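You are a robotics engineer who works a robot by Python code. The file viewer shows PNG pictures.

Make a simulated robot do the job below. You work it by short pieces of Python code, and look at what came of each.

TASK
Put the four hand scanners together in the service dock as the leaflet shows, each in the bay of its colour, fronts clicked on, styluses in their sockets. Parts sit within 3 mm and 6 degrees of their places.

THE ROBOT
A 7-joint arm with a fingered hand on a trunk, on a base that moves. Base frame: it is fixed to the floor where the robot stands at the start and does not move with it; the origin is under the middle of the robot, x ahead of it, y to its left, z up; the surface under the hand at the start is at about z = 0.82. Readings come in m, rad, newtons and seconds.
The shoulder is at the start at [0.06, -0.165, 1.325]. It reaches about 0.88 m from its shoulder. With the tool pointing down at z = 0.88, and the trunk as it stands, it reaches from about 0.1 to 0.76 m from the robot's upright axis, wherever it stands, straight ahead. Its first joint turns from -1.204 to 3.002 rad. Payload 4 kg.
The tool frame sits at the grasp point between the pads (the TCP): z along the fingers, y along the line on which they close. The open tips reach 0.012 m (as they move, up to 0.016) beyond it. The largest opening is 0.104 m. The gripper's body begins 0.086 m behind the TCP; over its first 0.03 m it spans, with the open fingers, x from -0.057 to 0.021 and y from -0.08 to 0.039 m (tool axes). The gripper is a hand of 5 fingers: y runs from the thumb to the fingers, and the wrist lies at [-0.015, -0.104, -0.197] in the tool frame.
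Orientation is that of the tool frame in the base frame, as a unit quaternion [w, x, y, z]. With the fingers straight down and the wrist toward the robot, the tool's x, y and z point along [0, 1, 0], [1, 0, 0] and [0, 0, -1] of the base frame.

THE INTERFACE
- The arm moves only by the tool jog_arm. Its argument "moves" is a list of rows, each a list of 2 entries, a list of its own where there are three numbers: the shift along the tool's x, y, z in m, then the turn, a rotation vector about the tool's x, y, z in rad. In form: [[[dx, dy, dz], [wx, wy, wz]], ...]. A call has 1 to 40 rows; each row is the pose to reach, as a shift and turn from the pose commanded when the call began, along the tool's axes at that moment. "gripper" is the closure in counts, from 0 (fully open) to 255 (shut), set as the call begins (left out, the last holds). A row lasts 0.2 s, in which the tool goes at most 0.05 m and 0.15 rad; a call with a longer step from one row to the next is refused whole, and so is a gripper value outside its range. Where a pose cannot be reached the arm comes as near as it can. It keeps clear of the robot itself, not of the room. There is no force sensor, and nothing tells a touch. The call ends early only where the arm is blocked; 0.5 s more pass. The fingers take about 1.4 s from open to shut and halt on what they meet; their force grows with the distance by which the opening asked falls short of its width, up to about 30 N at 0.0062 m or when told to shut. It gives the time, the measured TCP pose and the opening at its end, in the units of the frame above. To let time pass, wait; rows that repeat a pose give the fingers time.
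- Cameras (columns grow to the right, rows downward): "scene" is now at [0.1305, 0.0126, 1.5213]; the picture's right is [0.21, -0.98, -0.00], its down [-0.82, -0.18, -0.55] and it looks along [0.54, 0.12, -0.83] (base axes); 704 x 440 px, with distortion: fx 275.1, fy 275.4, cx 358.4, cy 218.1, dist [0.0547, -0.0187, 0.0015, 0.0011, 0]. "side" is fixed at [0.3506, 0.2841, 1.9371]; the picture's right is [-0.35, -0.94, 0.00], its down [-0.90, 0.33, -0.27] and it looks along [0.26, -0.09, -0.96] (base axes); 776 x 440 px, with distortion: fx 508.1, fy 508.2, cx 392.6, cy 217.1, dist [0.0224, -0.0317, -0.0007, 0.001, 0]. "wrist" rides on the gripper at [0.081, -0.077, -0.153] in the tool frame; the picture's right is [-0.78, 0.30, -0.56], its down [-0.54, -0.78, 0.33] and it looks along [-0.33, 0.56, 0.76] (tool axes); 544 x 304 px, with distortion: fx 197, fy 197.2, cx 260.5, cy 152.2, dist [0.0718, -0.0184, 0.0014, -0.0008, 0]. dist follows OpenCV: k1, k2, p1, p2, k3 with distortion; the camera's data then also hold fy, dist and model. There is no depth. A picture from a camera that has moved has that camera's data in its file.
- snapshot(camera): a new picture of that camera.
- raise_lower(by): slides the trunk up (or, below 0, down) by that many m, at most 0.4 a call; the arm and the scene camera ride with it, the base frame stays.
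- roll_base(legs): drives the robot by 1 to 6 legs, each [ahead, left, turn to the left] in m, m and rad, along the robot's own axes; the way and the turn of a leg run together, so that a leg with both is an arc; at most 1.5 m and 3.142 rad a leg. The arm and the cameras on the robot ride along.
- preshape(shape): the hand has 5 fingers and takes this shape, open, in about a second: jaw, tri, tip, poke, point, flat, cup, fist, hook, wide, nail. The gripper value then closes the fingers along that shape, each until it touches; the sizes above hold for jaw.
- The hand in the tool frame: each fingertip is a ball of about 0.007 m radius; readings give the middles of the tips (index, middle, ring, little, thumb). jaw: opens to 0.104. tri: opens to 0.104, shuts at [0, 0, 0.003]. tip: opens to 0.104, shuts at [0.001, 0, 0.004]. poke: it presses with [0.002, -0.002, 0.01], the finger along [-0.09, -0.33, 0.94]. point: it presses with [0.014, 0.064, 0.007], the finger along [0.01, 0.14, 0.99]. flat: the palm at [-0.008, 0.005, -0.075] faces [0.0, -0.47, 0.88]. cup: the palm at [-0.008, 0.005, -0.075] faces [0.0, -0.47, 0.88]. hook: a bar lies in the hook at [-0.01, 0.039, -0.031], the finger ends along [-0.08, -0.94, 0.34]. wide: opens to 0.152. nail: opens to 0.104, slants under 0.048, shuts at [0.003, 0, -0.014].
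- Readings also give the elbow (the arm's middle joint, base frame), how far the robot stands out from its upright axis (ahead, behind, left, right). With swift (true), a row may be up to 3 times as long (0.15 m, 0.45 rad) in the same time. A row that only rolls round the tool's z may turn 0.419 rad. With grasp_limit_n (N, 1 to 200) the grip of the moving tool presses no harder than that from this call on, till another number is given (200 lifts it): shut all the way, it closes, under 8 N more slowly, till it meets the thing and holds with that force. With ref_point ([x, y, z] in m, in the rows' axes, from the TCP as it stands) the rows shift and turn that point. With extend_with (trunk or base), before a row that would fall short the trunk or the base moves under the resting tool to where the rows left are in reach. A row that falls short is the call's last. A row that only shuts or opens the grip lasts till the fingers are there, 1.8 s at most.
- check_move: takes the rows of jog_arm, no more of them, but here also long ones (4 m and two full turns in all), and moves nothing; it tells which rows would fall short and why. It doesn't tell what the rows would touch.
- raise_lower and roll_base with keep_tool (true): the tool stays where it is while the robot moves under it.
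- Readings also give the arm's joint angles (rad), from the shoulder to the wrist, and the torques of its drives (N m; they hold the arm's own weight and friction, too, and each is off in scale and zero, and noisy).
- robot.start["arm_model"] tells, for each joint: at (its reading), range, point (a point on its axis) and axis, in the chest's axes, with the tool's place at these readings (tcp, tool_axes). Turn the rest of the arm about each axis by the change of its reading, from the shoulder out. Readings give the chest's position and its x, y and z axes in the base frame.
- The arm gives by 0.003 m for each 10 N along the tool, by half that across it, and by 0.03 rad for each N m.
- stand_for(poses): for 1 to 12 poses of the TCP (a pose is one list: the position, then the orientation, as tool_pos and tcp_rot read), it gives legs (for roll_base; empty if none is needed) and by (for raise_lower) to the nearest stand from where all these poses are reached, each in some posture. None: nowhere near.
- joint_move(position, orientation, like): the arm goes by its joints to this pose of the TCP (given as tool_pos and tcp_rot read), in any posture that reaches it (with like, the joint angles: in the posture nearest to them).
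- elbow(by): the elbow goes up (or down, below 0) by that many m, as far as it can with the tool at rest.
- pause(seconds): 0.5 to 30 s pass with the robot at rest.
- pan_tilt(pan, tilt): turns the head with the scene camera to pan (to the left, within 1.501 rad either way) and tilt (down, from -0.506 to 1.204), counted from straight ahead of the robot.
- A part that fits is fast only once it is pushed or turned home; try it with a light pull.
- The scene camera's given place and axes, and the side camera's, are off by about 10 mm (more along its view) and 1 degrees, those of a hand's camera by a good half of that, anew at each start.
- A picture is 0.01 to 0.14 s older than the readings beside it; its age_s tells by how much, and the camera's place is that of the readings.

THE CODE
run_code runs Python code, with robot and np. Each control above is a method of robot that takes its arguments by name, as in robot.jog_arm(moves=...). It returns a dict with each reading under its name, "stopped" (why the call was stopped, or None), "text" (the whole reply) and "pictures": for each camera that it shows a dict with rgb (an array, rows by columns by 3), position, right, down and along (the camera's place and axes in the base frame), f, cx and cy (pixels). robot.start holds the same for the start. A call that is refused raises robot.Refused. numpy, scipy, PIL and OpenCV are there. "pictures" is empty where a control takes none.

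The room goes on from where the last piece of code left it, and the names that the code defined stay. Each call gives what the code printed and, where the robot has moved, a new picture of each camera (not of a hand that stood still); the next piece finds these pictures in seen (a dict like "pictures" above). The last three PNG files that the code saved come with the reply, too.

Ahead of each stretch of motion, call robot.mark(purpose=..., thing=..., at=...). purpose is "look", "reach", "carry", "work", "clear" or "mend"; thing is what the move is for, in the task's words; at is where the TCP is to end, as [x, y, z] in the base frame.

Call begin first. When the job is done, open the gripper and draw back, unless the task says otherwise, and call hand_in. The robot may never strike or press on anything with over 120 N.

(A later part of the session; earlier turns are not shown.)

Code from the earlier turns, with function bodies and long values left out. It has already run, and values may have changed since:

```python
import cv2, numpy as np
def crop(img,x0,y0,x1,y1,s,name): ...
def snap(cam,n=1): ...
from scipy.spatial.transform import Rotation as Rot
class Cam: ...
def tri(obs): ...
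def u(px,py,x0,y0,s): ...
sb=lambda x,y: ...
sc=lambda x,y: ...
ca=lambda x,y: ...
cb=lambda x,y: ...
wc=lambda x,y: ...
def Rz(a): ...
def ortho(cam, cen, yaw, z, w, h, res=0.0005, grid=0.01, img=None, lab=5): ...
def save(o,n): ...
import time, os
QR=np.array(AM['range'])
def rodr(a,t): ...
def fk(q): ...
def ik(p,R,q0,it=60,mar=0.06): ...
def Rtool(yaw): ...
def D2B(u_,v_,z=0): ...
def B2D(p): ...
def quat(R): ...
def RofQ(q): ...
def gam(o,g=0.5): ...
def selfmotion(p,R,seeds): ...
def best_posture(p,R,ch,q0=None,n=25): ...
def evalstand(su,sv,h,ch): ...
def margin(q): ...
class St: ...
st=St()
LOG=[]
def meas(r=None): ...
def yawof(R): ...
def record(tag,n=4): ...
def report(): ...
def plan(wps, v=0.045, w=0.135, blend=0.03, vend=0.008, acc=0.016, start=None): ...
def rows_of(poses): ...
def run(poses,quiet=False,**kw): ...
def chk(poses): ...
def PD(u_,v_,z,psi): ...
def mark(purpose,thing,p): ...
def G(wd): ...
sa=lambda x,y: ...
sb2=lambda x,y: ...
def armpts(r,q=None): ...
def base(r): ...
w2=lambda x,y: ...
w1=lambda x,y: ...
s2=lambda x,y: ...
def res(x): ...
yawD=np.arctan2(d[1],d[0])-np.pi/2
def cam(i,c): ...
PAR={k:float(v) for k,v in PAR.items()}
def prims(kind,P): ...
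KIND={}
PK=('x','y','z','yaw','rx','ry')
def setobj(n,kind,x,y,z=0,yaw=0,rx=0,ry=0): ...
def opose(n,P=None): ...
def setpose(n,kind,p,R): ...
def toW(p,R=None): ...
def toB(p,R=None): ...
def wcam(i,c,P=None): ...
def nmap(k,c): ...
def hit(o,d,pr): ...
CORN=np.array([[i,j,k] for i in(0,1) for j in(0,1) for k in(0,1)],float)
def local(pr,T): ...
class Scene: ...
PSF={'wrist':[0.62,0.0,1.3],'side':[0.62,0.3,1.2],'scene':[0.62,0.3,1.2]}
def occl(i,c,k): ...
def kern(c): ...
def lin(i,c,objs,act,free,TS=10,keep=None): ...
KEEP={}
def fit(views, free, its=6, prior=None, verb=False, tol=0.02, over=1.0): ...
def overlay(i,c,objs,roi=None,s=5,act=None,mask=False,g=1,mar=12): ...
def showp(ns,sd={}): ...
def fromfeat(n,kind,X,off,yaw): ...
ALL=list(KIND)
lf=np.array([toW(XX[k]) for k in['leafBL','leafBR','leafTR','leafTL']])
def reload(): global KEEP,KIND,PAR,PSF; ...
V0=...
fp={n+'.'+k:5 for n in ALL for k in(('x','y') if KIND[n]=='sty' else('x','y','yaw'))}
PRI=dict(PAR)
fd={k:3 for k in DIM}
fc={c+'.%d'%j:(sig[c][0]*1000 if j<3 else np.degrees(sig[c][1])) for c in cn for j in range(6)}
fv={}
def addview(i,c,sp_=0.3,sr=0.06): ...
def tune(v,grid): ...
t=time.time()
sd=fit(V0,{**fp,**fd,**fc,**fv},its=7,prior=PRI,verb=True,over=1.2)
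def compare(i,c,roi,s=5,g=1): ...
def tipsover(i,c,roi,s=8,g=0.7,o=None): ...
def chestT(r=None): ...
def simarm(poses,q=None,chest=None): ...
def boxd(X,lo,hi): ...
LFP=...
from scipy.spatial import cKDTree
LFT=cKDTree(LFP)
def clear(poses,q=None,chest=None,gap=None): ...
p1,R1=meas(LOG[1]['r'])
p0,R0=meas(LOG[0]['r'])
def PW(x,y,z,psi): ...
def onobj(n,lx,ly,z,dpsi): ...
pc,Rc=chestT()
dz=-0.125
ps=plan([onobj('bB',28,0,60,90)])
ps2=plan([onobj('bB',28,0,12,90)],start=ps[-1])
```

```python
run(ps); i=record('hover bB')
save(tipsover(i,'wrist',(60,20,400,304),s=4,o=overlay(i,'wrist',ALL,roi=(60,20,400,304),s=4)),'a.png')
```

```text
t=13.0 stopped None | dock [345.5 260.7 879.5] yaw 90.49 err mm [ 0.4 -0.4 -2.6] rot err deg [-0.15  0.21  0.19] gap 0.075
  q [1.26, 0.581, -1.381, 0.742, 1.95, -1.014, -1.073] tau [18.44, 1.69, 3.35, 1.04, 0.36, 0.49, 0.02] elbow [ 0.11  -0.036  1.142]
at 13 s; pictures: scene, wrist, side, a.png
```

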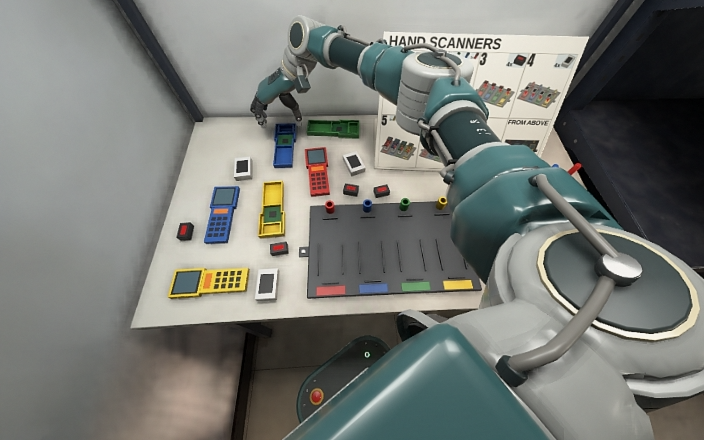

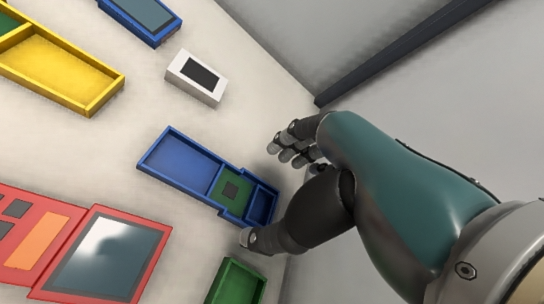

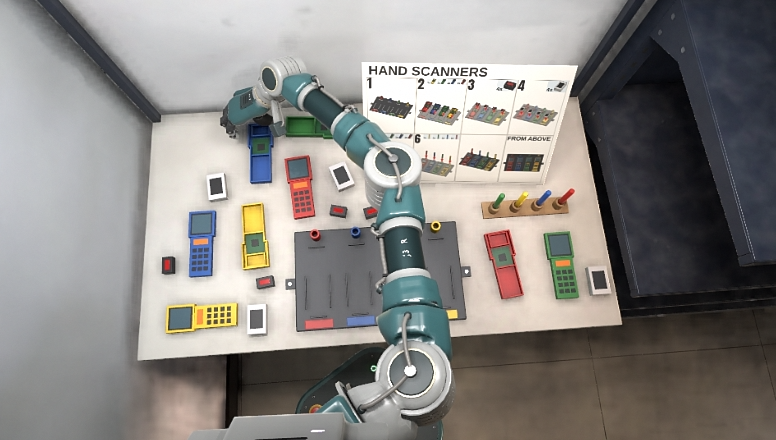

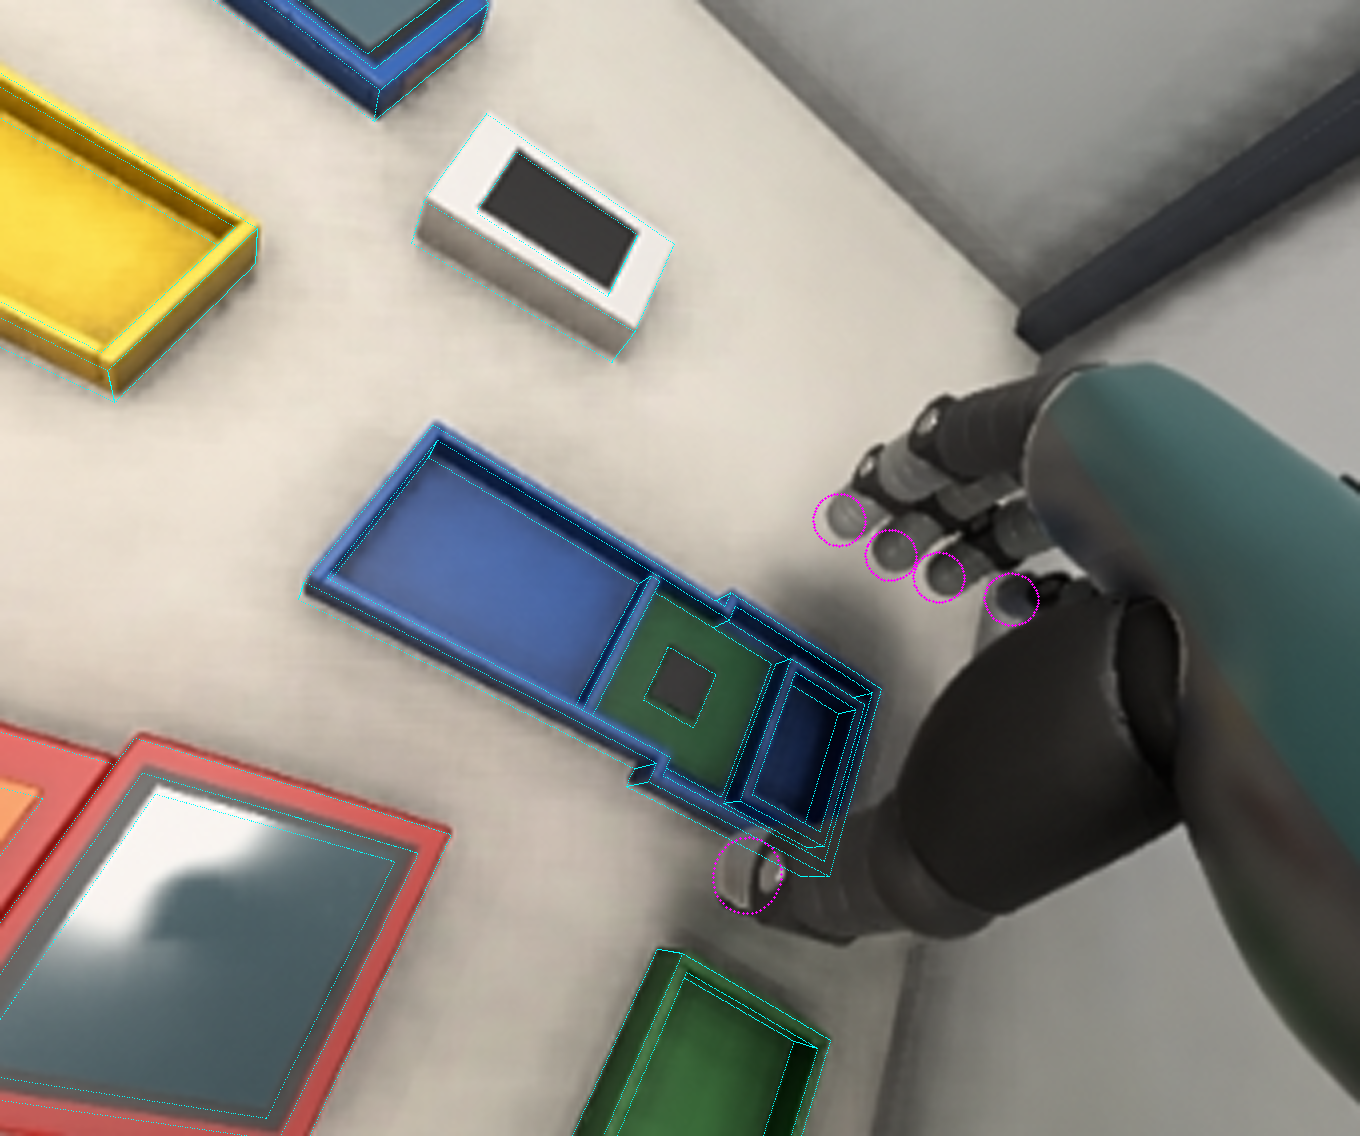

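```python
V1=V0+[(3,'wrist',ALL,ALL),(4,'wrist',ALL,ALL)]
for i in(3,4): fv.update(addview(i,'wrist'))
t=time.time(); sd=fit(V1,{**fp,**fd,**fc,**fv},its=6,prior=PRI,verb=True,over=1.2); print(time.time()-t)
print(' '.join('%s %.2f(%.2f)'%(k,PAR[k],sd[k]) for k in list(fd)+list(fc)+list(fv))); showp(['dock','bB','bY','bG','bR'],sd)
save(np.hstack([tipsover(0,'wrist',(225,105,335,280),s=6),tipsover(4,'wrist',(225,105,335,280),s=6)]),'a.png')
save(compare(4,'wrist',(0,20,300,304),s=3),'b.png')
```

```text
0 [8.0, 7.5, 5.8, 6.0, 6.0, 7.1, 15.9, 14.1] step 1.23 side.2
1 [8.0, 7.5, 5.8, 6.1, 6.1, 7.2, 9.7, 11.3] step 1.21 wrist.0
2 [8.0, 7.5, 5.8, 6.1, 6.0, 7.2, 7.4, 7.8] step 1.20 side.2
3 [8.0, 7.5, 5.8, 6.1, 6.0, 7.2, 6.8, 7.0] step 0.41 bc1
4 [8.0, 7.5, 5.8, 6.1, 6.0, 7.2, 6.7, 7.0] step 0.17 bc0
5 [8.0, 7.5, 5.8, 6.1, 6.0, 7.2, 6.7, 7.0] step 0.35 bc1
141.39680886268616
bL 74.74(0.05) bwn 23.93(0.02) bww 28.90(0.03) bxs 15.08(0.06) bt 2.82(0.02) bH 14.47(0.05) bfl 3.16(0.07) bd0 -7.97(0.04) bd1 -5.01(0.04) bHd 12.57(0.07) bp0 41.93(0.05) bp1 44.72(0.06) bp2 68.97(0.08) bp3 71.59(0.10) bpy0 19.05(0.06) bpy1 21.94(0.06) bHp 12.61(0.09) bc0 -4.75(0.24) bc1 40.11(0.21) bcy 20.89(0.09) bcz 1.58(0.26) bcx 15.90(0.13) bcs 8.25(0.09) bcz2 1.04(0.57) fL 74.64(0.05) fwn 23.88(0.02) fww 28.88(0.03) fxs 15.06(0.06) fh1 11.51(0.06) fh2 12.13(0.05) fb0 19.32(0.04) fb1 69.87(0.06) fby 23.85(0.02) fs0 23.05(0.06) fs1 66.09(0.08) fsy 21.00(0.03) fo0 -3.44(0.04) fo1 9.01(0.07) foy 15.81(0.04) fk0 -16.73(0.04) fkp 13.95(0.01) fkx 4.15(0.02) fky 4.79(0.01) fkq 12.97(0.02) fkh 1.55(0.10) aL 30.89(0.03) aW 20.12(0.03) aH 18.70(0.05) alx 19.74(0.02) aly 13.78(0.01) mL 18.09(0.03) mW 10.98(0.02) mH 18.28(0.08) mlx 10.88(0.03) mly 4.78(0.01) dx0 -104.13(0.07) dx1 116.77(0.08) dW 184.05(0.10) dH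 8.70(0.08) dp 89.86(0.05) dl0 -100.89(0.07) dl1 -82.88(0.06) dly 30.01(0.04) dr0 25.30(0.05) dr1 27.63(0.04) drx0 -59.74(0.10) drx1 13.62(0.12) drH 5.13(0.08) de0 76.19(0.06) de1 78.52(0.12) dey 17.57(0.10) dsx 101.80(0.07) dsr 10.41(0.03) dsi 6.43(0.02) dsH 36.55(0.07) dtx 12.07(0.04) dty 206.99(0.13) dtH 2.18(0.25) dsy 196.32(0.12) dscr 4.26(0.03) rL 100.14(0.14) rW 20.23(0.06) rH 2.38(0.09) rp 50.12(0.09) rr 11.74(0.07) rsH 28.69(0.31) sr 5.57(0.05) zt 819.95(3.16) sR.z 102.36(0.43) sG.z 104.55(0.91) sB.z 102.58(0.97) sY.z 103.11(1.66) side.0 1.12(0.54) side.1 -8.67(1.08) side.2 -8.08(3.21) side.3 0.43(0.03) side.4 0.88(0.02) side.5 0.60(0.03) scene.0 -8.62(0.50) scene.1 -2.55(1.68) scene.2 5.72(2.85) scene.3 1.33(0.05) scene.4 1.54(0.05) scene.5 0.42(0.05) wrist.0 -7.40(1.87) wrist.1 0.77(1.05) wrist.2 -0.24(2.44) wrist.3 -0.38(0.03) wrist.4 0.02(0.03) wrist.5 -0.49(0.04) v0scene.0 -0.05(0.28) v0scene.1 0.19(0.27) v0scene.2 -0.39(0.24) v0scene.3 0.04(0.04) v0scene.4 -0.04(0.04) v0scene.5 -0.00(0.04) v0wrist.0 0.09(0.24) v0wrist.1 -0.42(0.23) v0wrist.2 0.09(0.16) v0wrist.3 -0.04(0.03) v0wrist.4 0.08(0.03) v0wrist.5 0.04(0.03) v1wrist.0 0.26(0.22) v1wrist.1 0.44(0.21) v1wrist.2 -0.21(0.15) v1wrist.3 -0.06(0.03) v1wrist.4 -0.00(0.03) v1wrist.5 -0.01(0.03) v2wrist.0 0.13(0.21) v2wrist.1 -0.05(0.21) v2wrist.2 0.21(0.15) v2wrist.3 -0.04(0.03) v2wrist.4 -0.01(0.03) v2wrist.5 -0.13(0.03) v2scene.0 -0.00(0.28) v2scene.1 -0.18(0.27) v2scene.2 0.39(0.24) v2scene.3 -0.02(0.04) v2scene.4 0.05(0.04) v2scene.5 -0.00(0.04) v3wrist.0 -0.48(0.21) v3wrist.1 0.33(0.20) v3wrist.2 0.41(0.15) v3wrist.3 0.03(0.03) v3wrist.4 0.07(0.03) v3wrist.5 -0.00(0.03) v4wrist.0 0.23(0.27) v4wrist.1 -0.42(0.27) v4wrist.2 -0.51(0.17) v4wrist.3 0.15(0.03) v4wrist.4 0.02(0.03) v4wrist.5 0.10(0.03)
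dock     x -1.82(0.35) y 1.53(0.38) z 0.00 yaw 0.03(0.03) rx 0.00 ry 0.00
bB       x 314.98(0.45) y 261.25(0.45) z 0.00 yaw 0.21(0.04) rx 0.00 ry 0.00
bY       x 112.52(0.37) y 275.80(0.38) z 0.00 yaw 183.56(0.04) rx 0.00 ry 0.00
bG       x 373.96(0.48) y 125.62(0.48) z 0.00 yaw -94.24(0.06) rx 0.00 ry 0.00
bR       x 8.10(0.43) y -281.04(0.46) z 0.00 yaw 6.38(0.05) rx 0.00 ry 0.00
at 13 s; pictures: a.png
```

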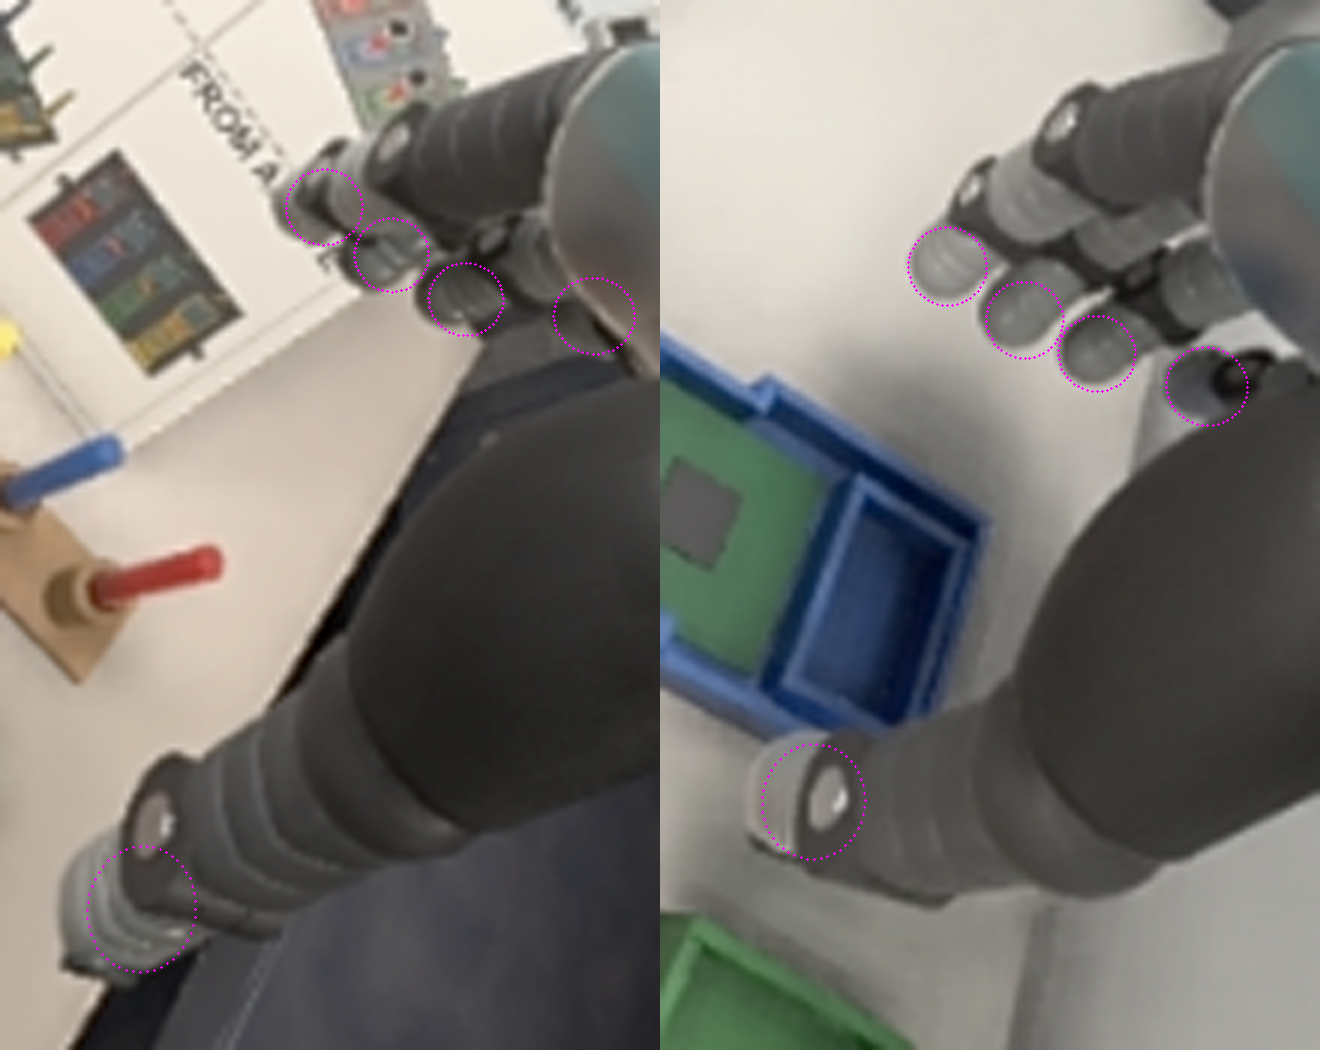

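```python
PRI['zt']=821; fd['zt']=0.2
sd=fit(V1,{**fp,**fd,**fc,**fv},its=2,prior=PRI,verb=True)
def mount():
    ps=[];Rs=[]
    for e in LOG:
        p,R=meas(e['r']); c=Cam(e['pics']['wrist']); ps.append(R.T@(c.C-p)*1000); Rs.append(R.T@c.R)
    p=np.mean(ps,0); R=Rot.from_matrix(Rs).mean().as_matrix(); x=np.array([PAR['wrist.%d'%j] for j in range(6)])
    return p+R@x[:3],R@Rot.from_rotvec(np.radians(x[3:])).as_matrix()
MT=mount(); print(MT[0])
def toolW(i):
    k=wcam(i,'wrist'); R=k.R@MT[1].T; return k.C-R@MT[0],R
def pstr(p,R): return '%s yaw %.2f tilt %s'%(np.round(p,2),np.degrees(np.arctan2(R[1,1],R[0,1])),np.round(np.degrees(np.cross([0,0,-1],R[:,2]))[:2],2))
for i in range(len(LOG)): print(i,'vis',pstr(*toolW(i)),'| read',pstr(*toW(*meas(LOG[i]['r']))))
def seterr(i):
    p,R=toB(*toolW(i)); pc,Rc=LOG[i]['cmd']; st.ep=p-pc; st.eR=R@Rc.T
def cor(pose): return (pose[0]-st.ep,st.eR.T@pose[1])
seterr(4); print(st.ep*1000)
tg=onobj('bB',28,0,13,90)
run(plan([cor(tg)],vend=0.005)); i=record('at bB')
```

```text
0 [8.0, 7.5, 5.8, 6.1, 6.0, 7.2, 6.7, 6.9] step 1.05 zt
1 [8.0, 7.5, 5.8, 6.1, 6.1, 7.2, 6.7, 6.9] step 0.30 bc1
[  87.18256799  -79.36041885 -149.76879688]
0 vis [  50.69 -353.96 1099.89] yaw 16.84 tilt [0.01 0.1 ] | read [  51.28 -354.55 1100.2 ] yaw 16.93 tilt [0.05 0.1 ]
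1 vis [  50.29 -330.74 1055.49] yaw 34.23 tilt [ 0.16 -0.51] | read [  49.86 -331.36 1054.5 ] yaw 34.18 tilt [ 0.21 -0.44]
2 vis [ 111.    241.28 1085.5 ] yaw 49.72 tilt [ 0.27 -0.39] | read [ 111.39  241.49 1085.8 ] yaw 49.70 tilt [ 0.27 -0.41]
3 vis [110.38 241.62 961.42] yaw 49.74 tilt [ 0.29 -0.41] | read [110.2  242.28 962.4 ] yaw 49.70 tilt [ 0.36 -0.54]
4 vis [346.14 261.21 880.08] yaw 90.48 tilt [-0.02  0.26] | read [345.54 260.72 879.5 ] yaw 90.49 tilt [-0.15  0.21]
[ 1.02418548 -0.24549993 -2.04759385]
t=15.0 stopped None | dock [341.1 260.2 834.8] yaw 90.02 err mm [-0.9 -1.1 -1.2] rot err deg [-0.1   0.01 -0.01] gap 0.075
  q [1.199, 0.546, -1.401, 0.684, 1.984, -0.944, -1.138] tau [17.61, 2.17, 2.9, 0.74, 0.35, 0.43, -0.01] elbow [ 0.104 -0.027  1.121]
at 15 s; pictures: scene, wrist, side
```

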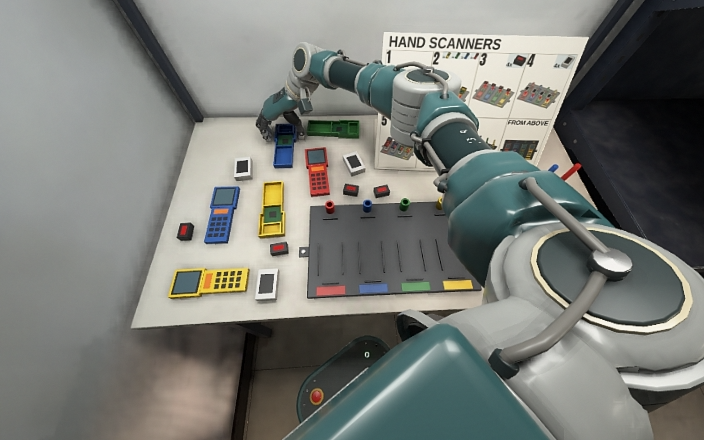

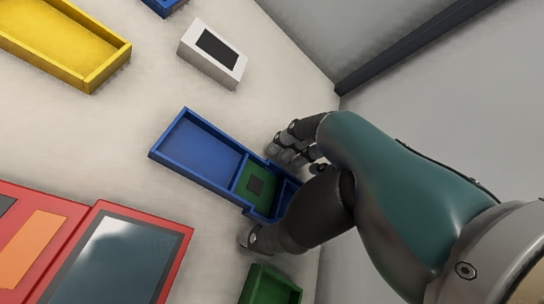

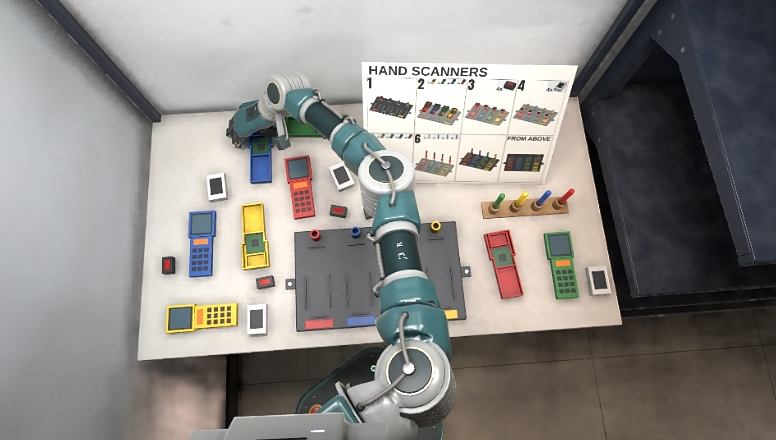

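```python
def visible(i,c,objs,maxd=420):
    k=wcam(i,c); H,W=k.img.shape[:2]; o=[]
    for n in objs:
        p,R=opose(n); pr=prims(KIND[n],PAR); X=local(pr[:,None,:],CORN).reshape(-1,3)@R.T+p; q=(X-k.C)@k.R; m=q[:,2]>10
        if not m.any():continue
        uv=k.proj(X[m]); ins=(uv[:,0]>0)&(uv[:,0]<W)&(uv[:,1]>0)&(uv[:,1]<H)&(q[m,0]**2+q[m,1]**2<2.9*q[m,2]**2)
        if ins.any() and (c!='wrist' or np.linalg.norm(q[m][ins],axis=1).min()<maxd): o.append(n)
    return o
def est(i,moving={},skip=(),its=6,other=(),prior=None,verb=False):
    # wrist view pose from the fixed things; moving: object -> {param: sigma}
    objs=visible(i,'wrist',[n for n in ALL if n not in skip],900); act=[n for n in visible(i,'wrist',objs)]
    free=addview(i,'wrist',0.6,0.15); pr={k:0 for k in free}
    for n,d_ in moving.items(): free.update({n+'.'+k:v for k,v in d_.items()})
    pr.update(prior or {}); views=[(i,'wrist',objs,act)]
    for c in other:
        if c=='scene': f2=addview(i,c,0.6,0.15); free.update(f2); pr.update({k:0 for k in f2})
        views.append((i,c,ALL,list(moving)+(['dock'] if c=='scene' else [])))
    sd=fit(views,free,its=its,prior=pr,tol=0.03,over=1.15,verb=verb)
    print('fit',fit.cs,'step %.2f'%fit.step,'view corr',np.round([PAR['v%dwrist.%d'%(i,j)] for j in range(6)],2),'| tool',pstr(*toolW(i)))
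    if moving: showp(list(moving),sd)
    return sd
t=time.time(); est(5); print(time.time()-t, 'target',pstr(*toW(*tg)))
def hold(n=1): return [(st.p,st.R)]*n
r=run(hold(1),gripper=G(0.0545)); print(r['fingertips']); i=record('grip bB')
P3=dict(x=3,y=3,yaw=3); P6=dict(x=3,y=3,z=2,yaw=3,rx=3,ry=3)
est(i,{'bB':P6})
save(tipsover(i,'wrist',(120,80,340,280),s=6,o=overlay(i,'wrist',ALL,roi=(120,80,340,280),s=6,g=0.7)),'a.png')
```

```text
fit [7.0] step 0.02 view corr [-0.42  0.43  0.22  0.12  0.07  0.01] | tool [341.01 261.55 835.08] yaw 89.98 tilt [-0.07 -0.11]
10.26697826385498 target [343.01 261.33 834.  ] yaw 90.21 tilt [0. 0.]
t=16.3 stopped None | dock [341.2 259.8 834.5] yaw 89.91 err mm [-0.7 -1.4 -1.5] rot err deg [-0.23  0.11 -0.13] gap 0.0535
  q [1.199, 0.546, -1.401, 0.684, 1.984, -0.944, -1.138] tau [18.09, 1.49, 3.34, 1.07, 0.48, 0.43, -0.03] elbow [ 0.104 -0.027  1.121]
[[0.0063, 0.0335, 0.0038], [-0.0107, 0.0347, 0.0044], [-0.0281, 0.0339, -0.0006], [-0.0427, 0.0321, -0.0125], [0.0003, -0.0346, 0.0029]]
fit [6.9] step 0.03 view corr [-0.54  0.54  0.14  0.12  0.09  0.02] | tool [340.99 261.27 834.79] yaw 89.94 tilt [-0.1  -0.06]
bB       x 314.96(0.03) y 261.52(0.06) z -0.15(0.11) yaw -0.83(0.07) rx 0.05(0.12) ry -0.16(0.15)
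at 16 s; pictures: scene, wrist, side, a.png
```

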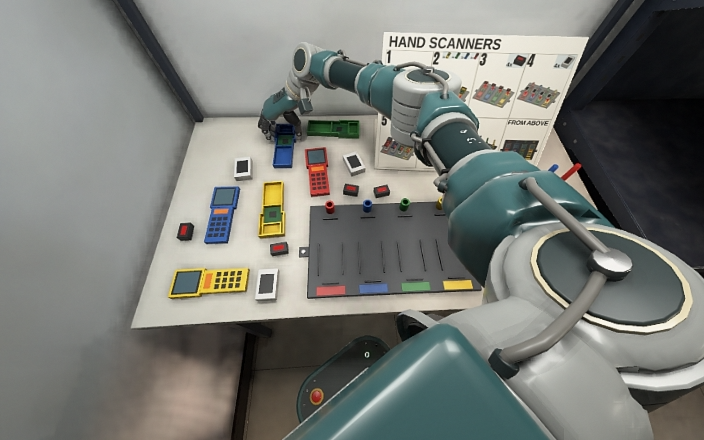

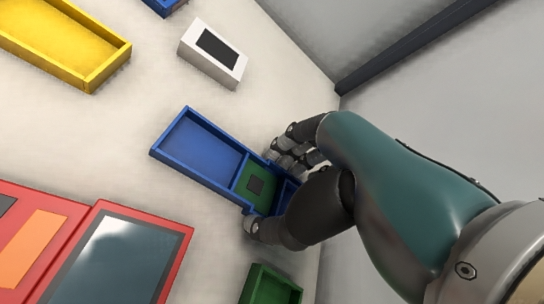

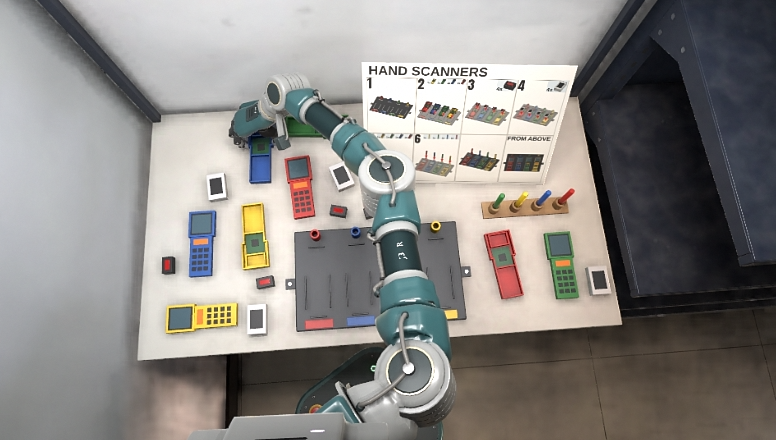

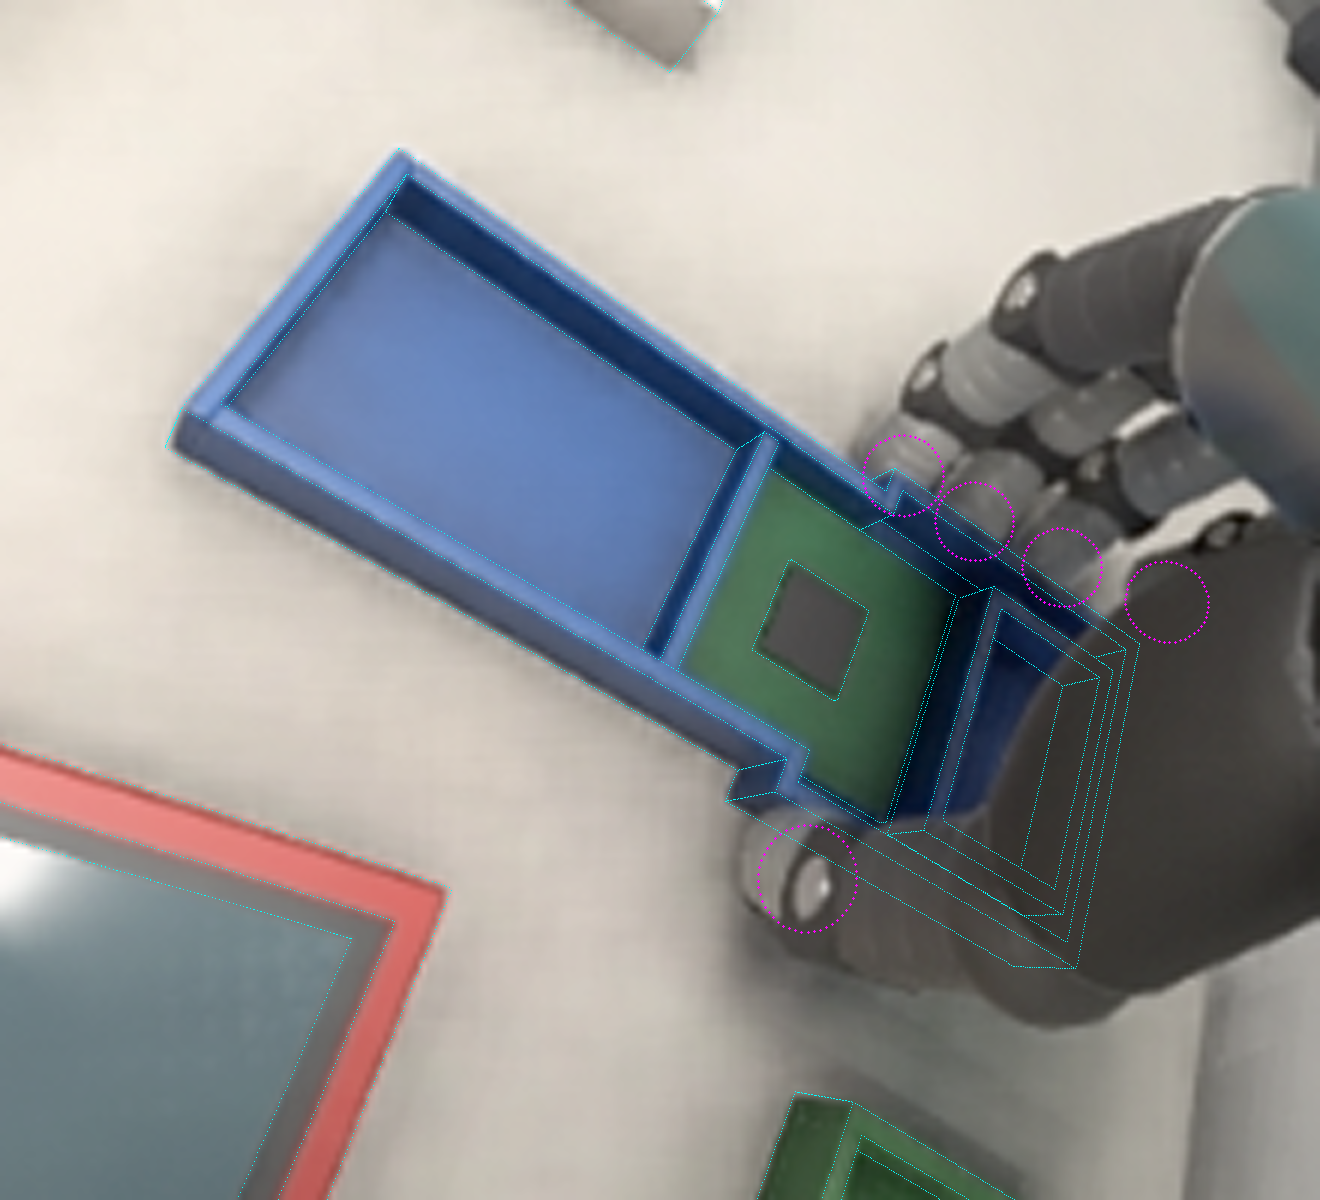

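```python
def grab(n,i):
    p,R=toolW(i); po,Ro=opose(n); st.held=n; st.rel=(R.T@(po-p),R.T@Ro)
    print('in hand',st.rel[0].round(2),np.round(Rot.from_matrix(Rtool(np.pi/2)@st.rel[1]).as_euler('ZYX',degrees=True),2))
def follow(i):
    p,R=toolW(i); setpose(st.held,KIND[st.held],p+R@st.rel[0],R@st.rel[1])
def toolfor(po,Ro):
    R=Ro@st.rel[1].T; return toB(po-R@st.rel[0],R)
BAY=dict(R=1.5,B=0.5,G=-0.5,Y=-1.5)
def baypose(c,h=0):
    p,R=opose('dock'); return p+R@[0,BAY[c]*PAR['dp'],PAR['dH']+h],R
def up(pose,h): return (pose[0]+[0,0,h/1000],pose[1])
grab('bB',6)
tg=toolfor(*baypose('B'))
ps=plan([up((st.p,st.R),65),up(tg,70),up(tg,16)],blend=0.04,acc=0.013); clear(ps); chk(ps)
mark('carry','blue back',tg[0])
r=run(hold(2)+ps,gripper=G(0.050),grasp_limit_n=15); print(r['fingertips']); i=record('over bay B')
addview(i,'wrist'); follow(i); est(i,{'bB':P6},other=['side'],its=8); grab('bB',i)
save(tipsover(i,'wrist',(100,60,340,290),s=6,o=overlay(i,'wrist',ALL,roi=(100,60,340,290),s=6,g=0.7)),'a.png')
```

```text
in hand [26.05  0.25 13.92] [-0.76 -0.09  0.15]
sim ok True q_end [ 1.06  1.59 -1.74  2.28  1.39 -0.45 -0.43] margin 0.18 maxstep 0.25 elbow [ -30. -324. 1220.] {'leaflet': (61, 'fore'), 'wallB': (36, 'fore')}
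every row is in reach
fingertips at the last pose, as now bent (base frame): [[0.58, 0.3, 0.855], [0.596, 0.295, 0.855], [0.612, 0.29, 0.859], [0.626, 0.284, 0.87], [0.565, 0.232, 0.856]]
t=20.9 stopped None | dock [ 23.   46.6 859. ] yaw 90.83 err mm [-1.2  0.  -0.6] rot err deg [0.09 0.25 0.04] gap 0.0517
  q [0.969, 1.587, -1.649, 2.286, 1.363, -0.45, -0.403] tau [4.27, 6.02, 3.54, 2.72, -0.05, 0.7, 0.02] elbow [-0.031 -0.322  1.219]
[[0.0059, 0.0335, 0.004], [-0.0107, 0.0347, 0.0044], [-0.0279, 0.0343, 0.0008], [-0.0421, 0.0297, -0.012], [0.001, -0.0357, 0.003]]
fit [7.5, 8.2] step 0.03 view corr [ 0.32  1.43 -1.51 -0.07  0.05  0.04] | tool [ 23.94  47.38 858.79] yaw 90.78 tilt [-0.05  0.36]
bB       x -1.34(0.04) y 46.41(0.08) z 23.14(0.12) yaw 0.56(0.08) rx -1.10(0.11) ry -0.88(0.16)
in hand [25.19 -0.61 14.81] [-0.22 -1.24 -1.05]
at 21 s; pictures: scene, wrist, side, a.png
```

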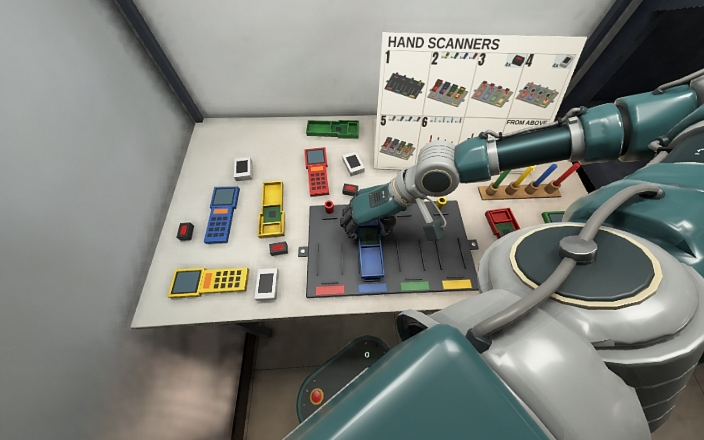

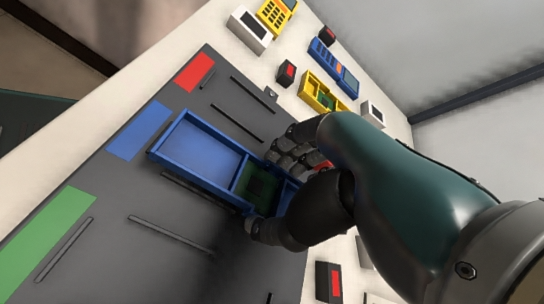

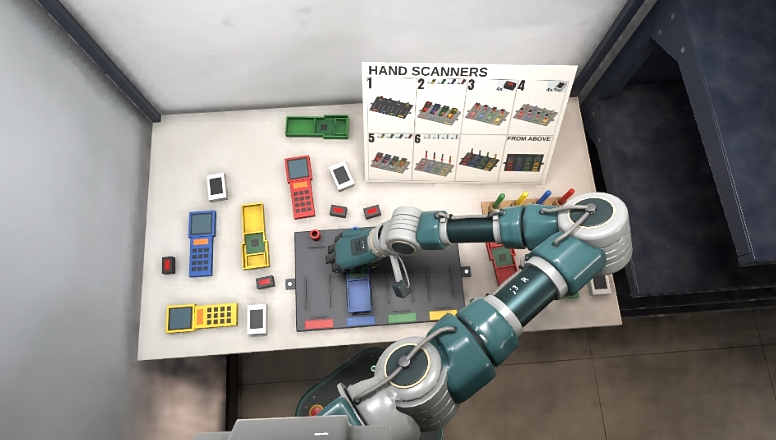

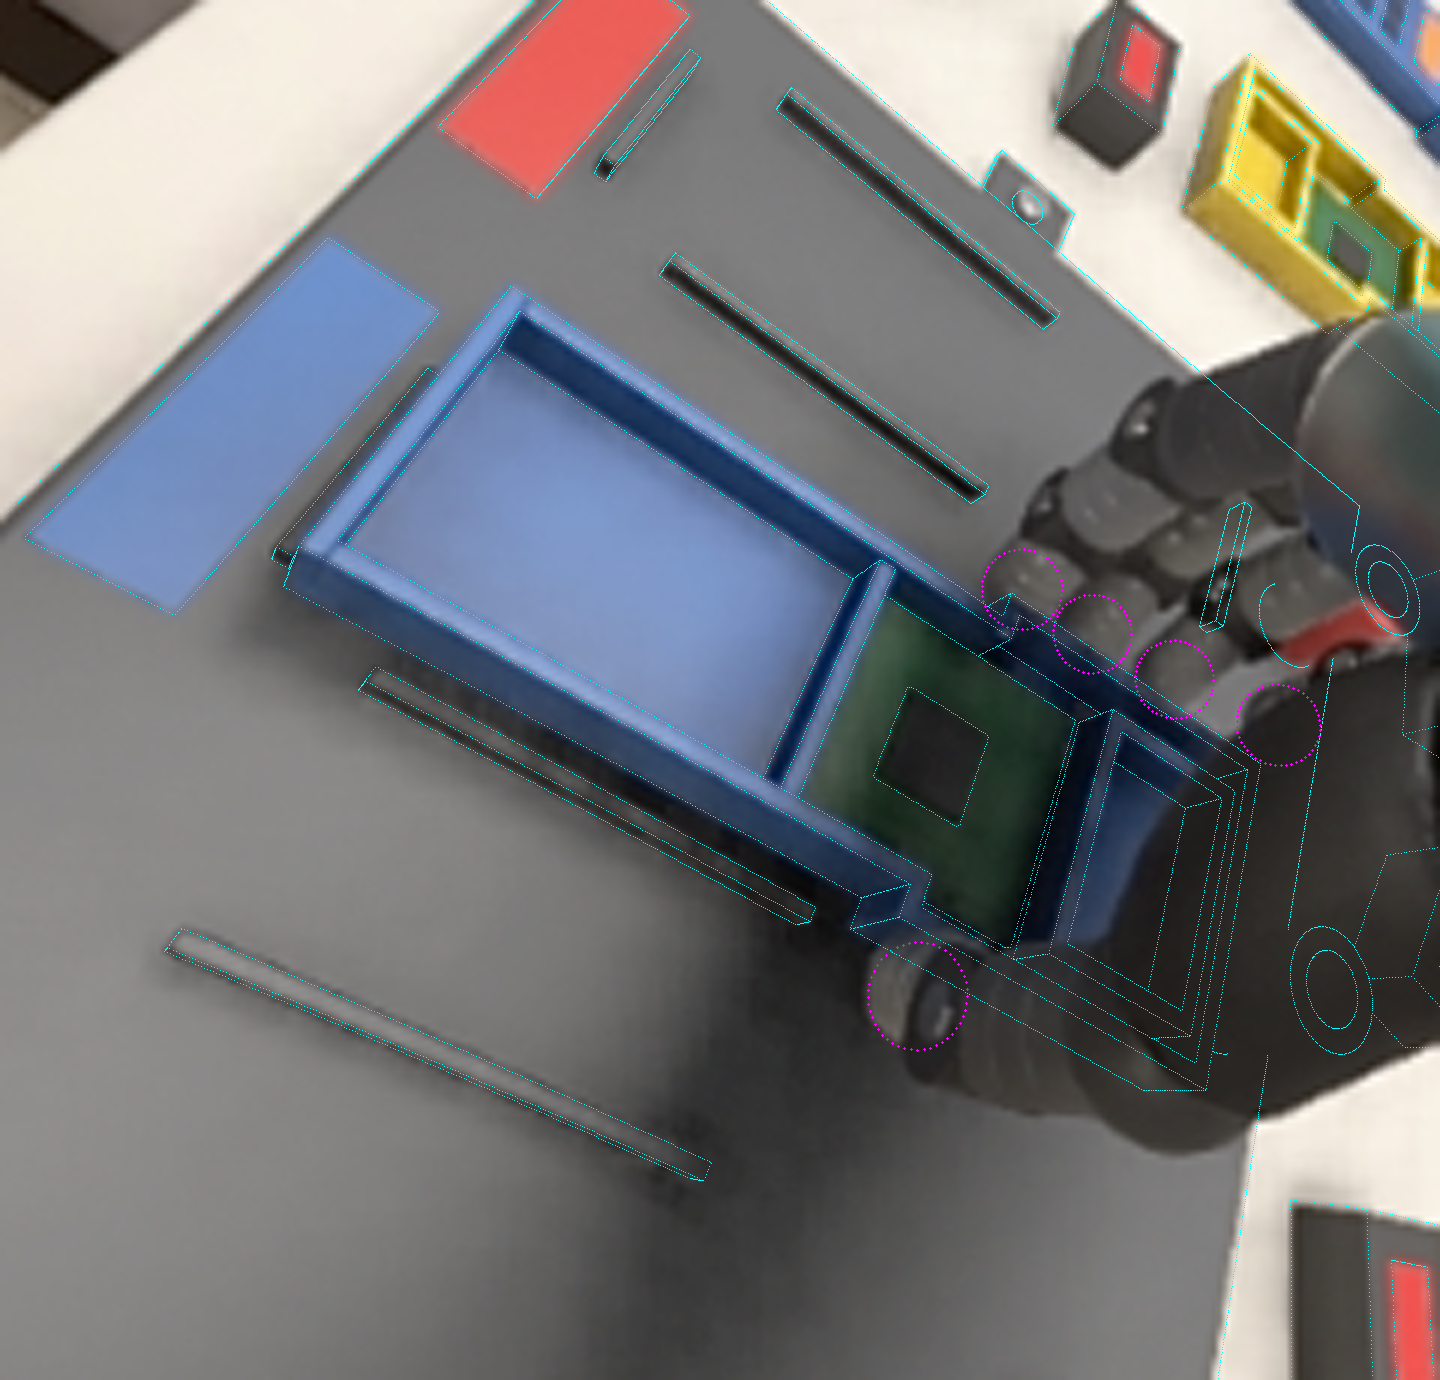

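```python
def objerr(n,tgt):
    p,R=opose(n); print(n,'off target',(p-tgt[0]).round(2),'ypr',Rot.from_matrix(tgt[1].T@R).as_euler('ZYX',degrees=True).round(2))
def look(tag,other=('side',),its=8,P=None):
    i=record(tag); addview(i,'wrist')
    if getattr(st,'held',None):
        follow(i); est(i,{st.held:P or P6},other=other,its=its); grab(st.held,i)
    else: est(i)
    seterr(i); print('arm err',(Rz(-yawD)@st.ep*1000).round(2),np.degrees(Rz(-yawD)@Rot.from_matrix(st.eR).as_rotvec()).round(2)); return i
seterr(7)
run(plan([cor(toolfor(*baypose('B',6.5)))],vend=0.004,acc=0.004)); i=look('rim B'); objerr('bB',baypose('B'))
```

```text
t=22.0 stopped None | dock [ 23.2  45.9 850. ] yaw 90.24 err mm [-0.8 -0.2 -1.2] rot err deg [ 0.19 -0.1  -0.04] gap 0.0521
  q [0.949, 1.58, -1.663, 2.262, 1.396, -0.407, -0.443] tau [4.6, 6.84, 3.64, 3.07, 0.1, 0.71, -0.05] elbow [-0.031 -0.325  1.22 ]
fit [7.4, 8.6] step 0.07 view corr [ 0.31  1.45  0.9   0.01  0.02 -0.05] | tool [ 24.5   46.6  850.56] yaw 90.28 tilt [1.   0.93]
bB       x -1.17(0.03) y 46.71(0.07) z 15.07(0.11) yaw -0.47(0.08) rx 0.14(0.11) ry -0.34(0.15)
in hand [ 2.543e+01 -2.000e-02  1.490e+01] [-0.74 -1.27 -0.86]
arm err [ 0.51  0.51 -0.69] [ 0.05 -0.04  0.  ]
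bB off target [0.65 0.27 6.37] ypr [-0.5  -0.34  0.14]
at 22 s; pictures: scene, wrist, side
```

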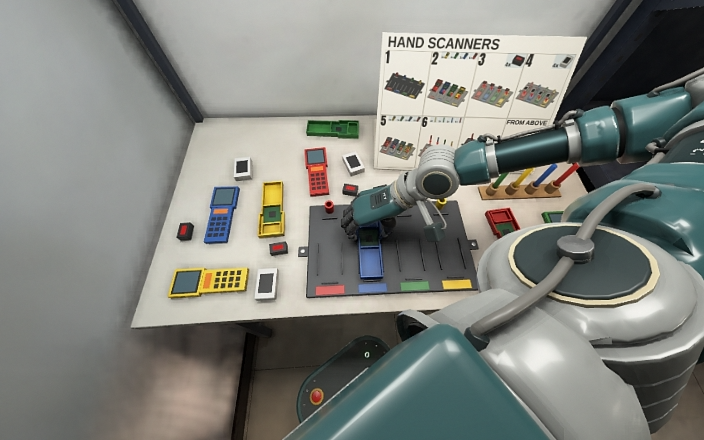

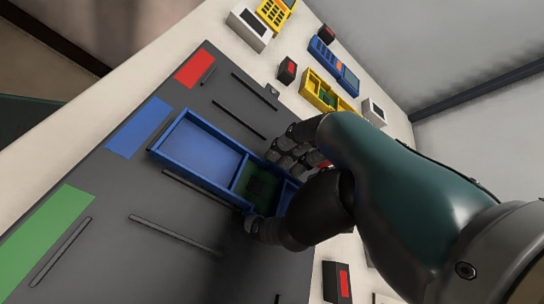

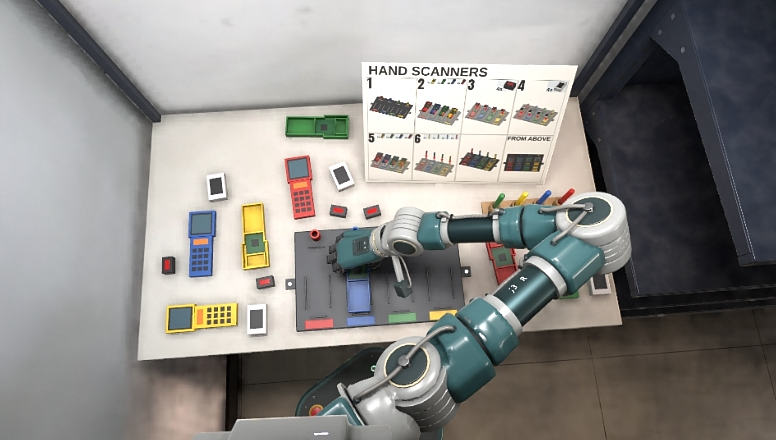

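```python
run(plan([cor(toolfor(*baypose('B',-0.5)))],vend=0.003,acc=0.003)); i=look('seat B'); objerr('bB',baypose('B')); print(st.r['fingertips'])
```

```text
t=23.1 stopped None | dock [ 24.7  45.6 848.1] yaw 90.71 err mm [ 1.3 -0.5  3.9] rot err deg [-0.08 -0.04 -0.06] gap 0.0524
  q [0.946, 1.569, -1.662, 2.248, 1.414, -0.412, -0.464] tau [2.06, 5.64, 0.91, 1.19, -0.29, -0.2, -0.13] elbow [-0.025 -0.321  1.214]
fit [7.4, 8.6] step 0.04 view corr [ 0.56  1.56  1.21 -0.02  0.02  0.02] | tool [ 24.57  46.53 847.42] yaw 90.67 tilt [0.7  1.25]
bB       x -0.66(0.03) y 45.88(0.08) z 13.16(0.12) yaw -0.21(0.08) rx -0.54(0.11) ry -2.23(0.15)
in hand [24.95 -0.52 13.8 ] [-0.85 -3.49 -1.24]
arm err [1.15 0.45 3.2 ] [-0.11 -0.06 -0.11]
bB off target [ 1.16 -0.55  4.47] ypr [-0.25 -2.23 -0.54]
[[0.0063, 0.033, 0.004], [-0.0109, 0.0336, 0.0037], [-0.0274, 0.033, -0.0001], [-0.0421, 0.0297, -0.012], [-0.0008, -0.0353, 0.0037]]
at 23 s; pictures: scene, wrist, side
```

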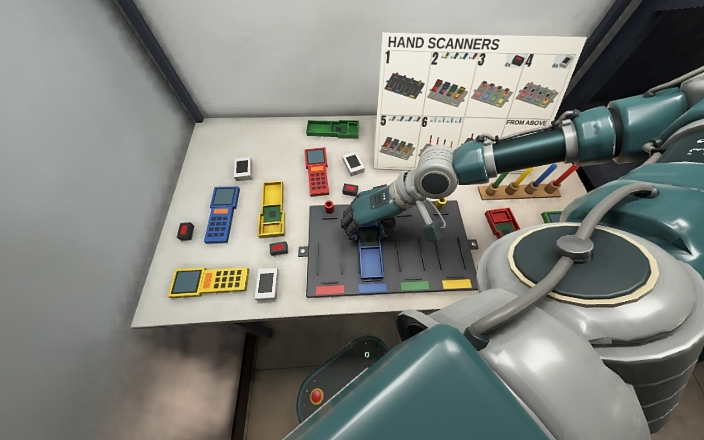

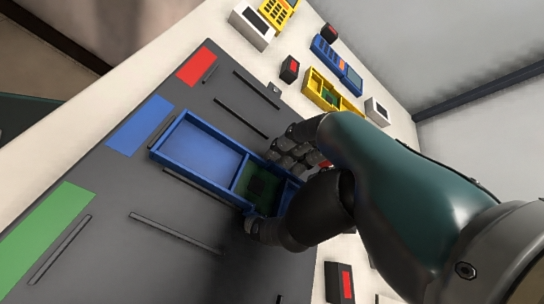

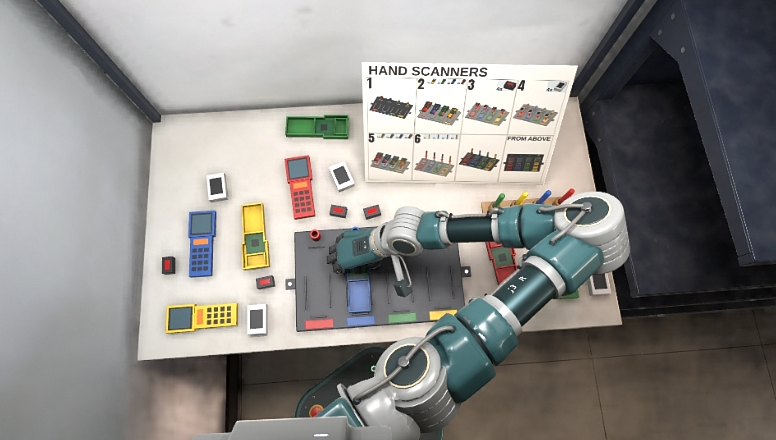

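```python
def wrench(r1,r0):
    pc,Rc=chestT(r1); p,R,P,A=fk(np.array(r1['joint angles'])); J=np.r_[np.cross(A,p-P).T,A.T]
    dt=np.array(r1['joint torques'])-np.array(r0['joint torques']); w=np.array([.4,.4,.3,.3,.12,.1,.04])
    F=np.linalg.lstsq(J.T/w[:,None],-dt/w,rcond=None)[0]; M=Rz(-yawD)@Rc
    F3=np.linalg.lstsq(J[:3].T/w[:,None],-dt/w,rcond=None)[0]
    print('F',(M@F[:3]).round(1),'M',(M@F[3:]).round(2),'| F only',(M@F3).round(1))
wrench(LOG[9]['r'],LOG[8]['r'])
save(overlay(9,'wrist',ALL,roi=(130,80,320,250),s=8,g=0.6,act=['bB','dock']),'a.png')
save(np.hstack([overlay(9,'side',ALL,roi=(320,220,400,330),s=9,g=0.7,act=['bB','dock']),overlay(9,'scene',ALL,roi=(335,190,415,300),s=9,g=0.7,act=['bB','dock'])]),'b.png')
print([round(PAR['dock.'+k],2) for k in PK],PAR['zt'])
```

```text
F [-0.  -2.8 12.1] M [0.44 0.06 0.04] | F only [ 0.2 -1.3 12. ]
[-1.8, 1.5, 0.0, 0.03, 0.0, 0.0] 820.9966155531744
at 23 s; pictures: a.png, b.png
```

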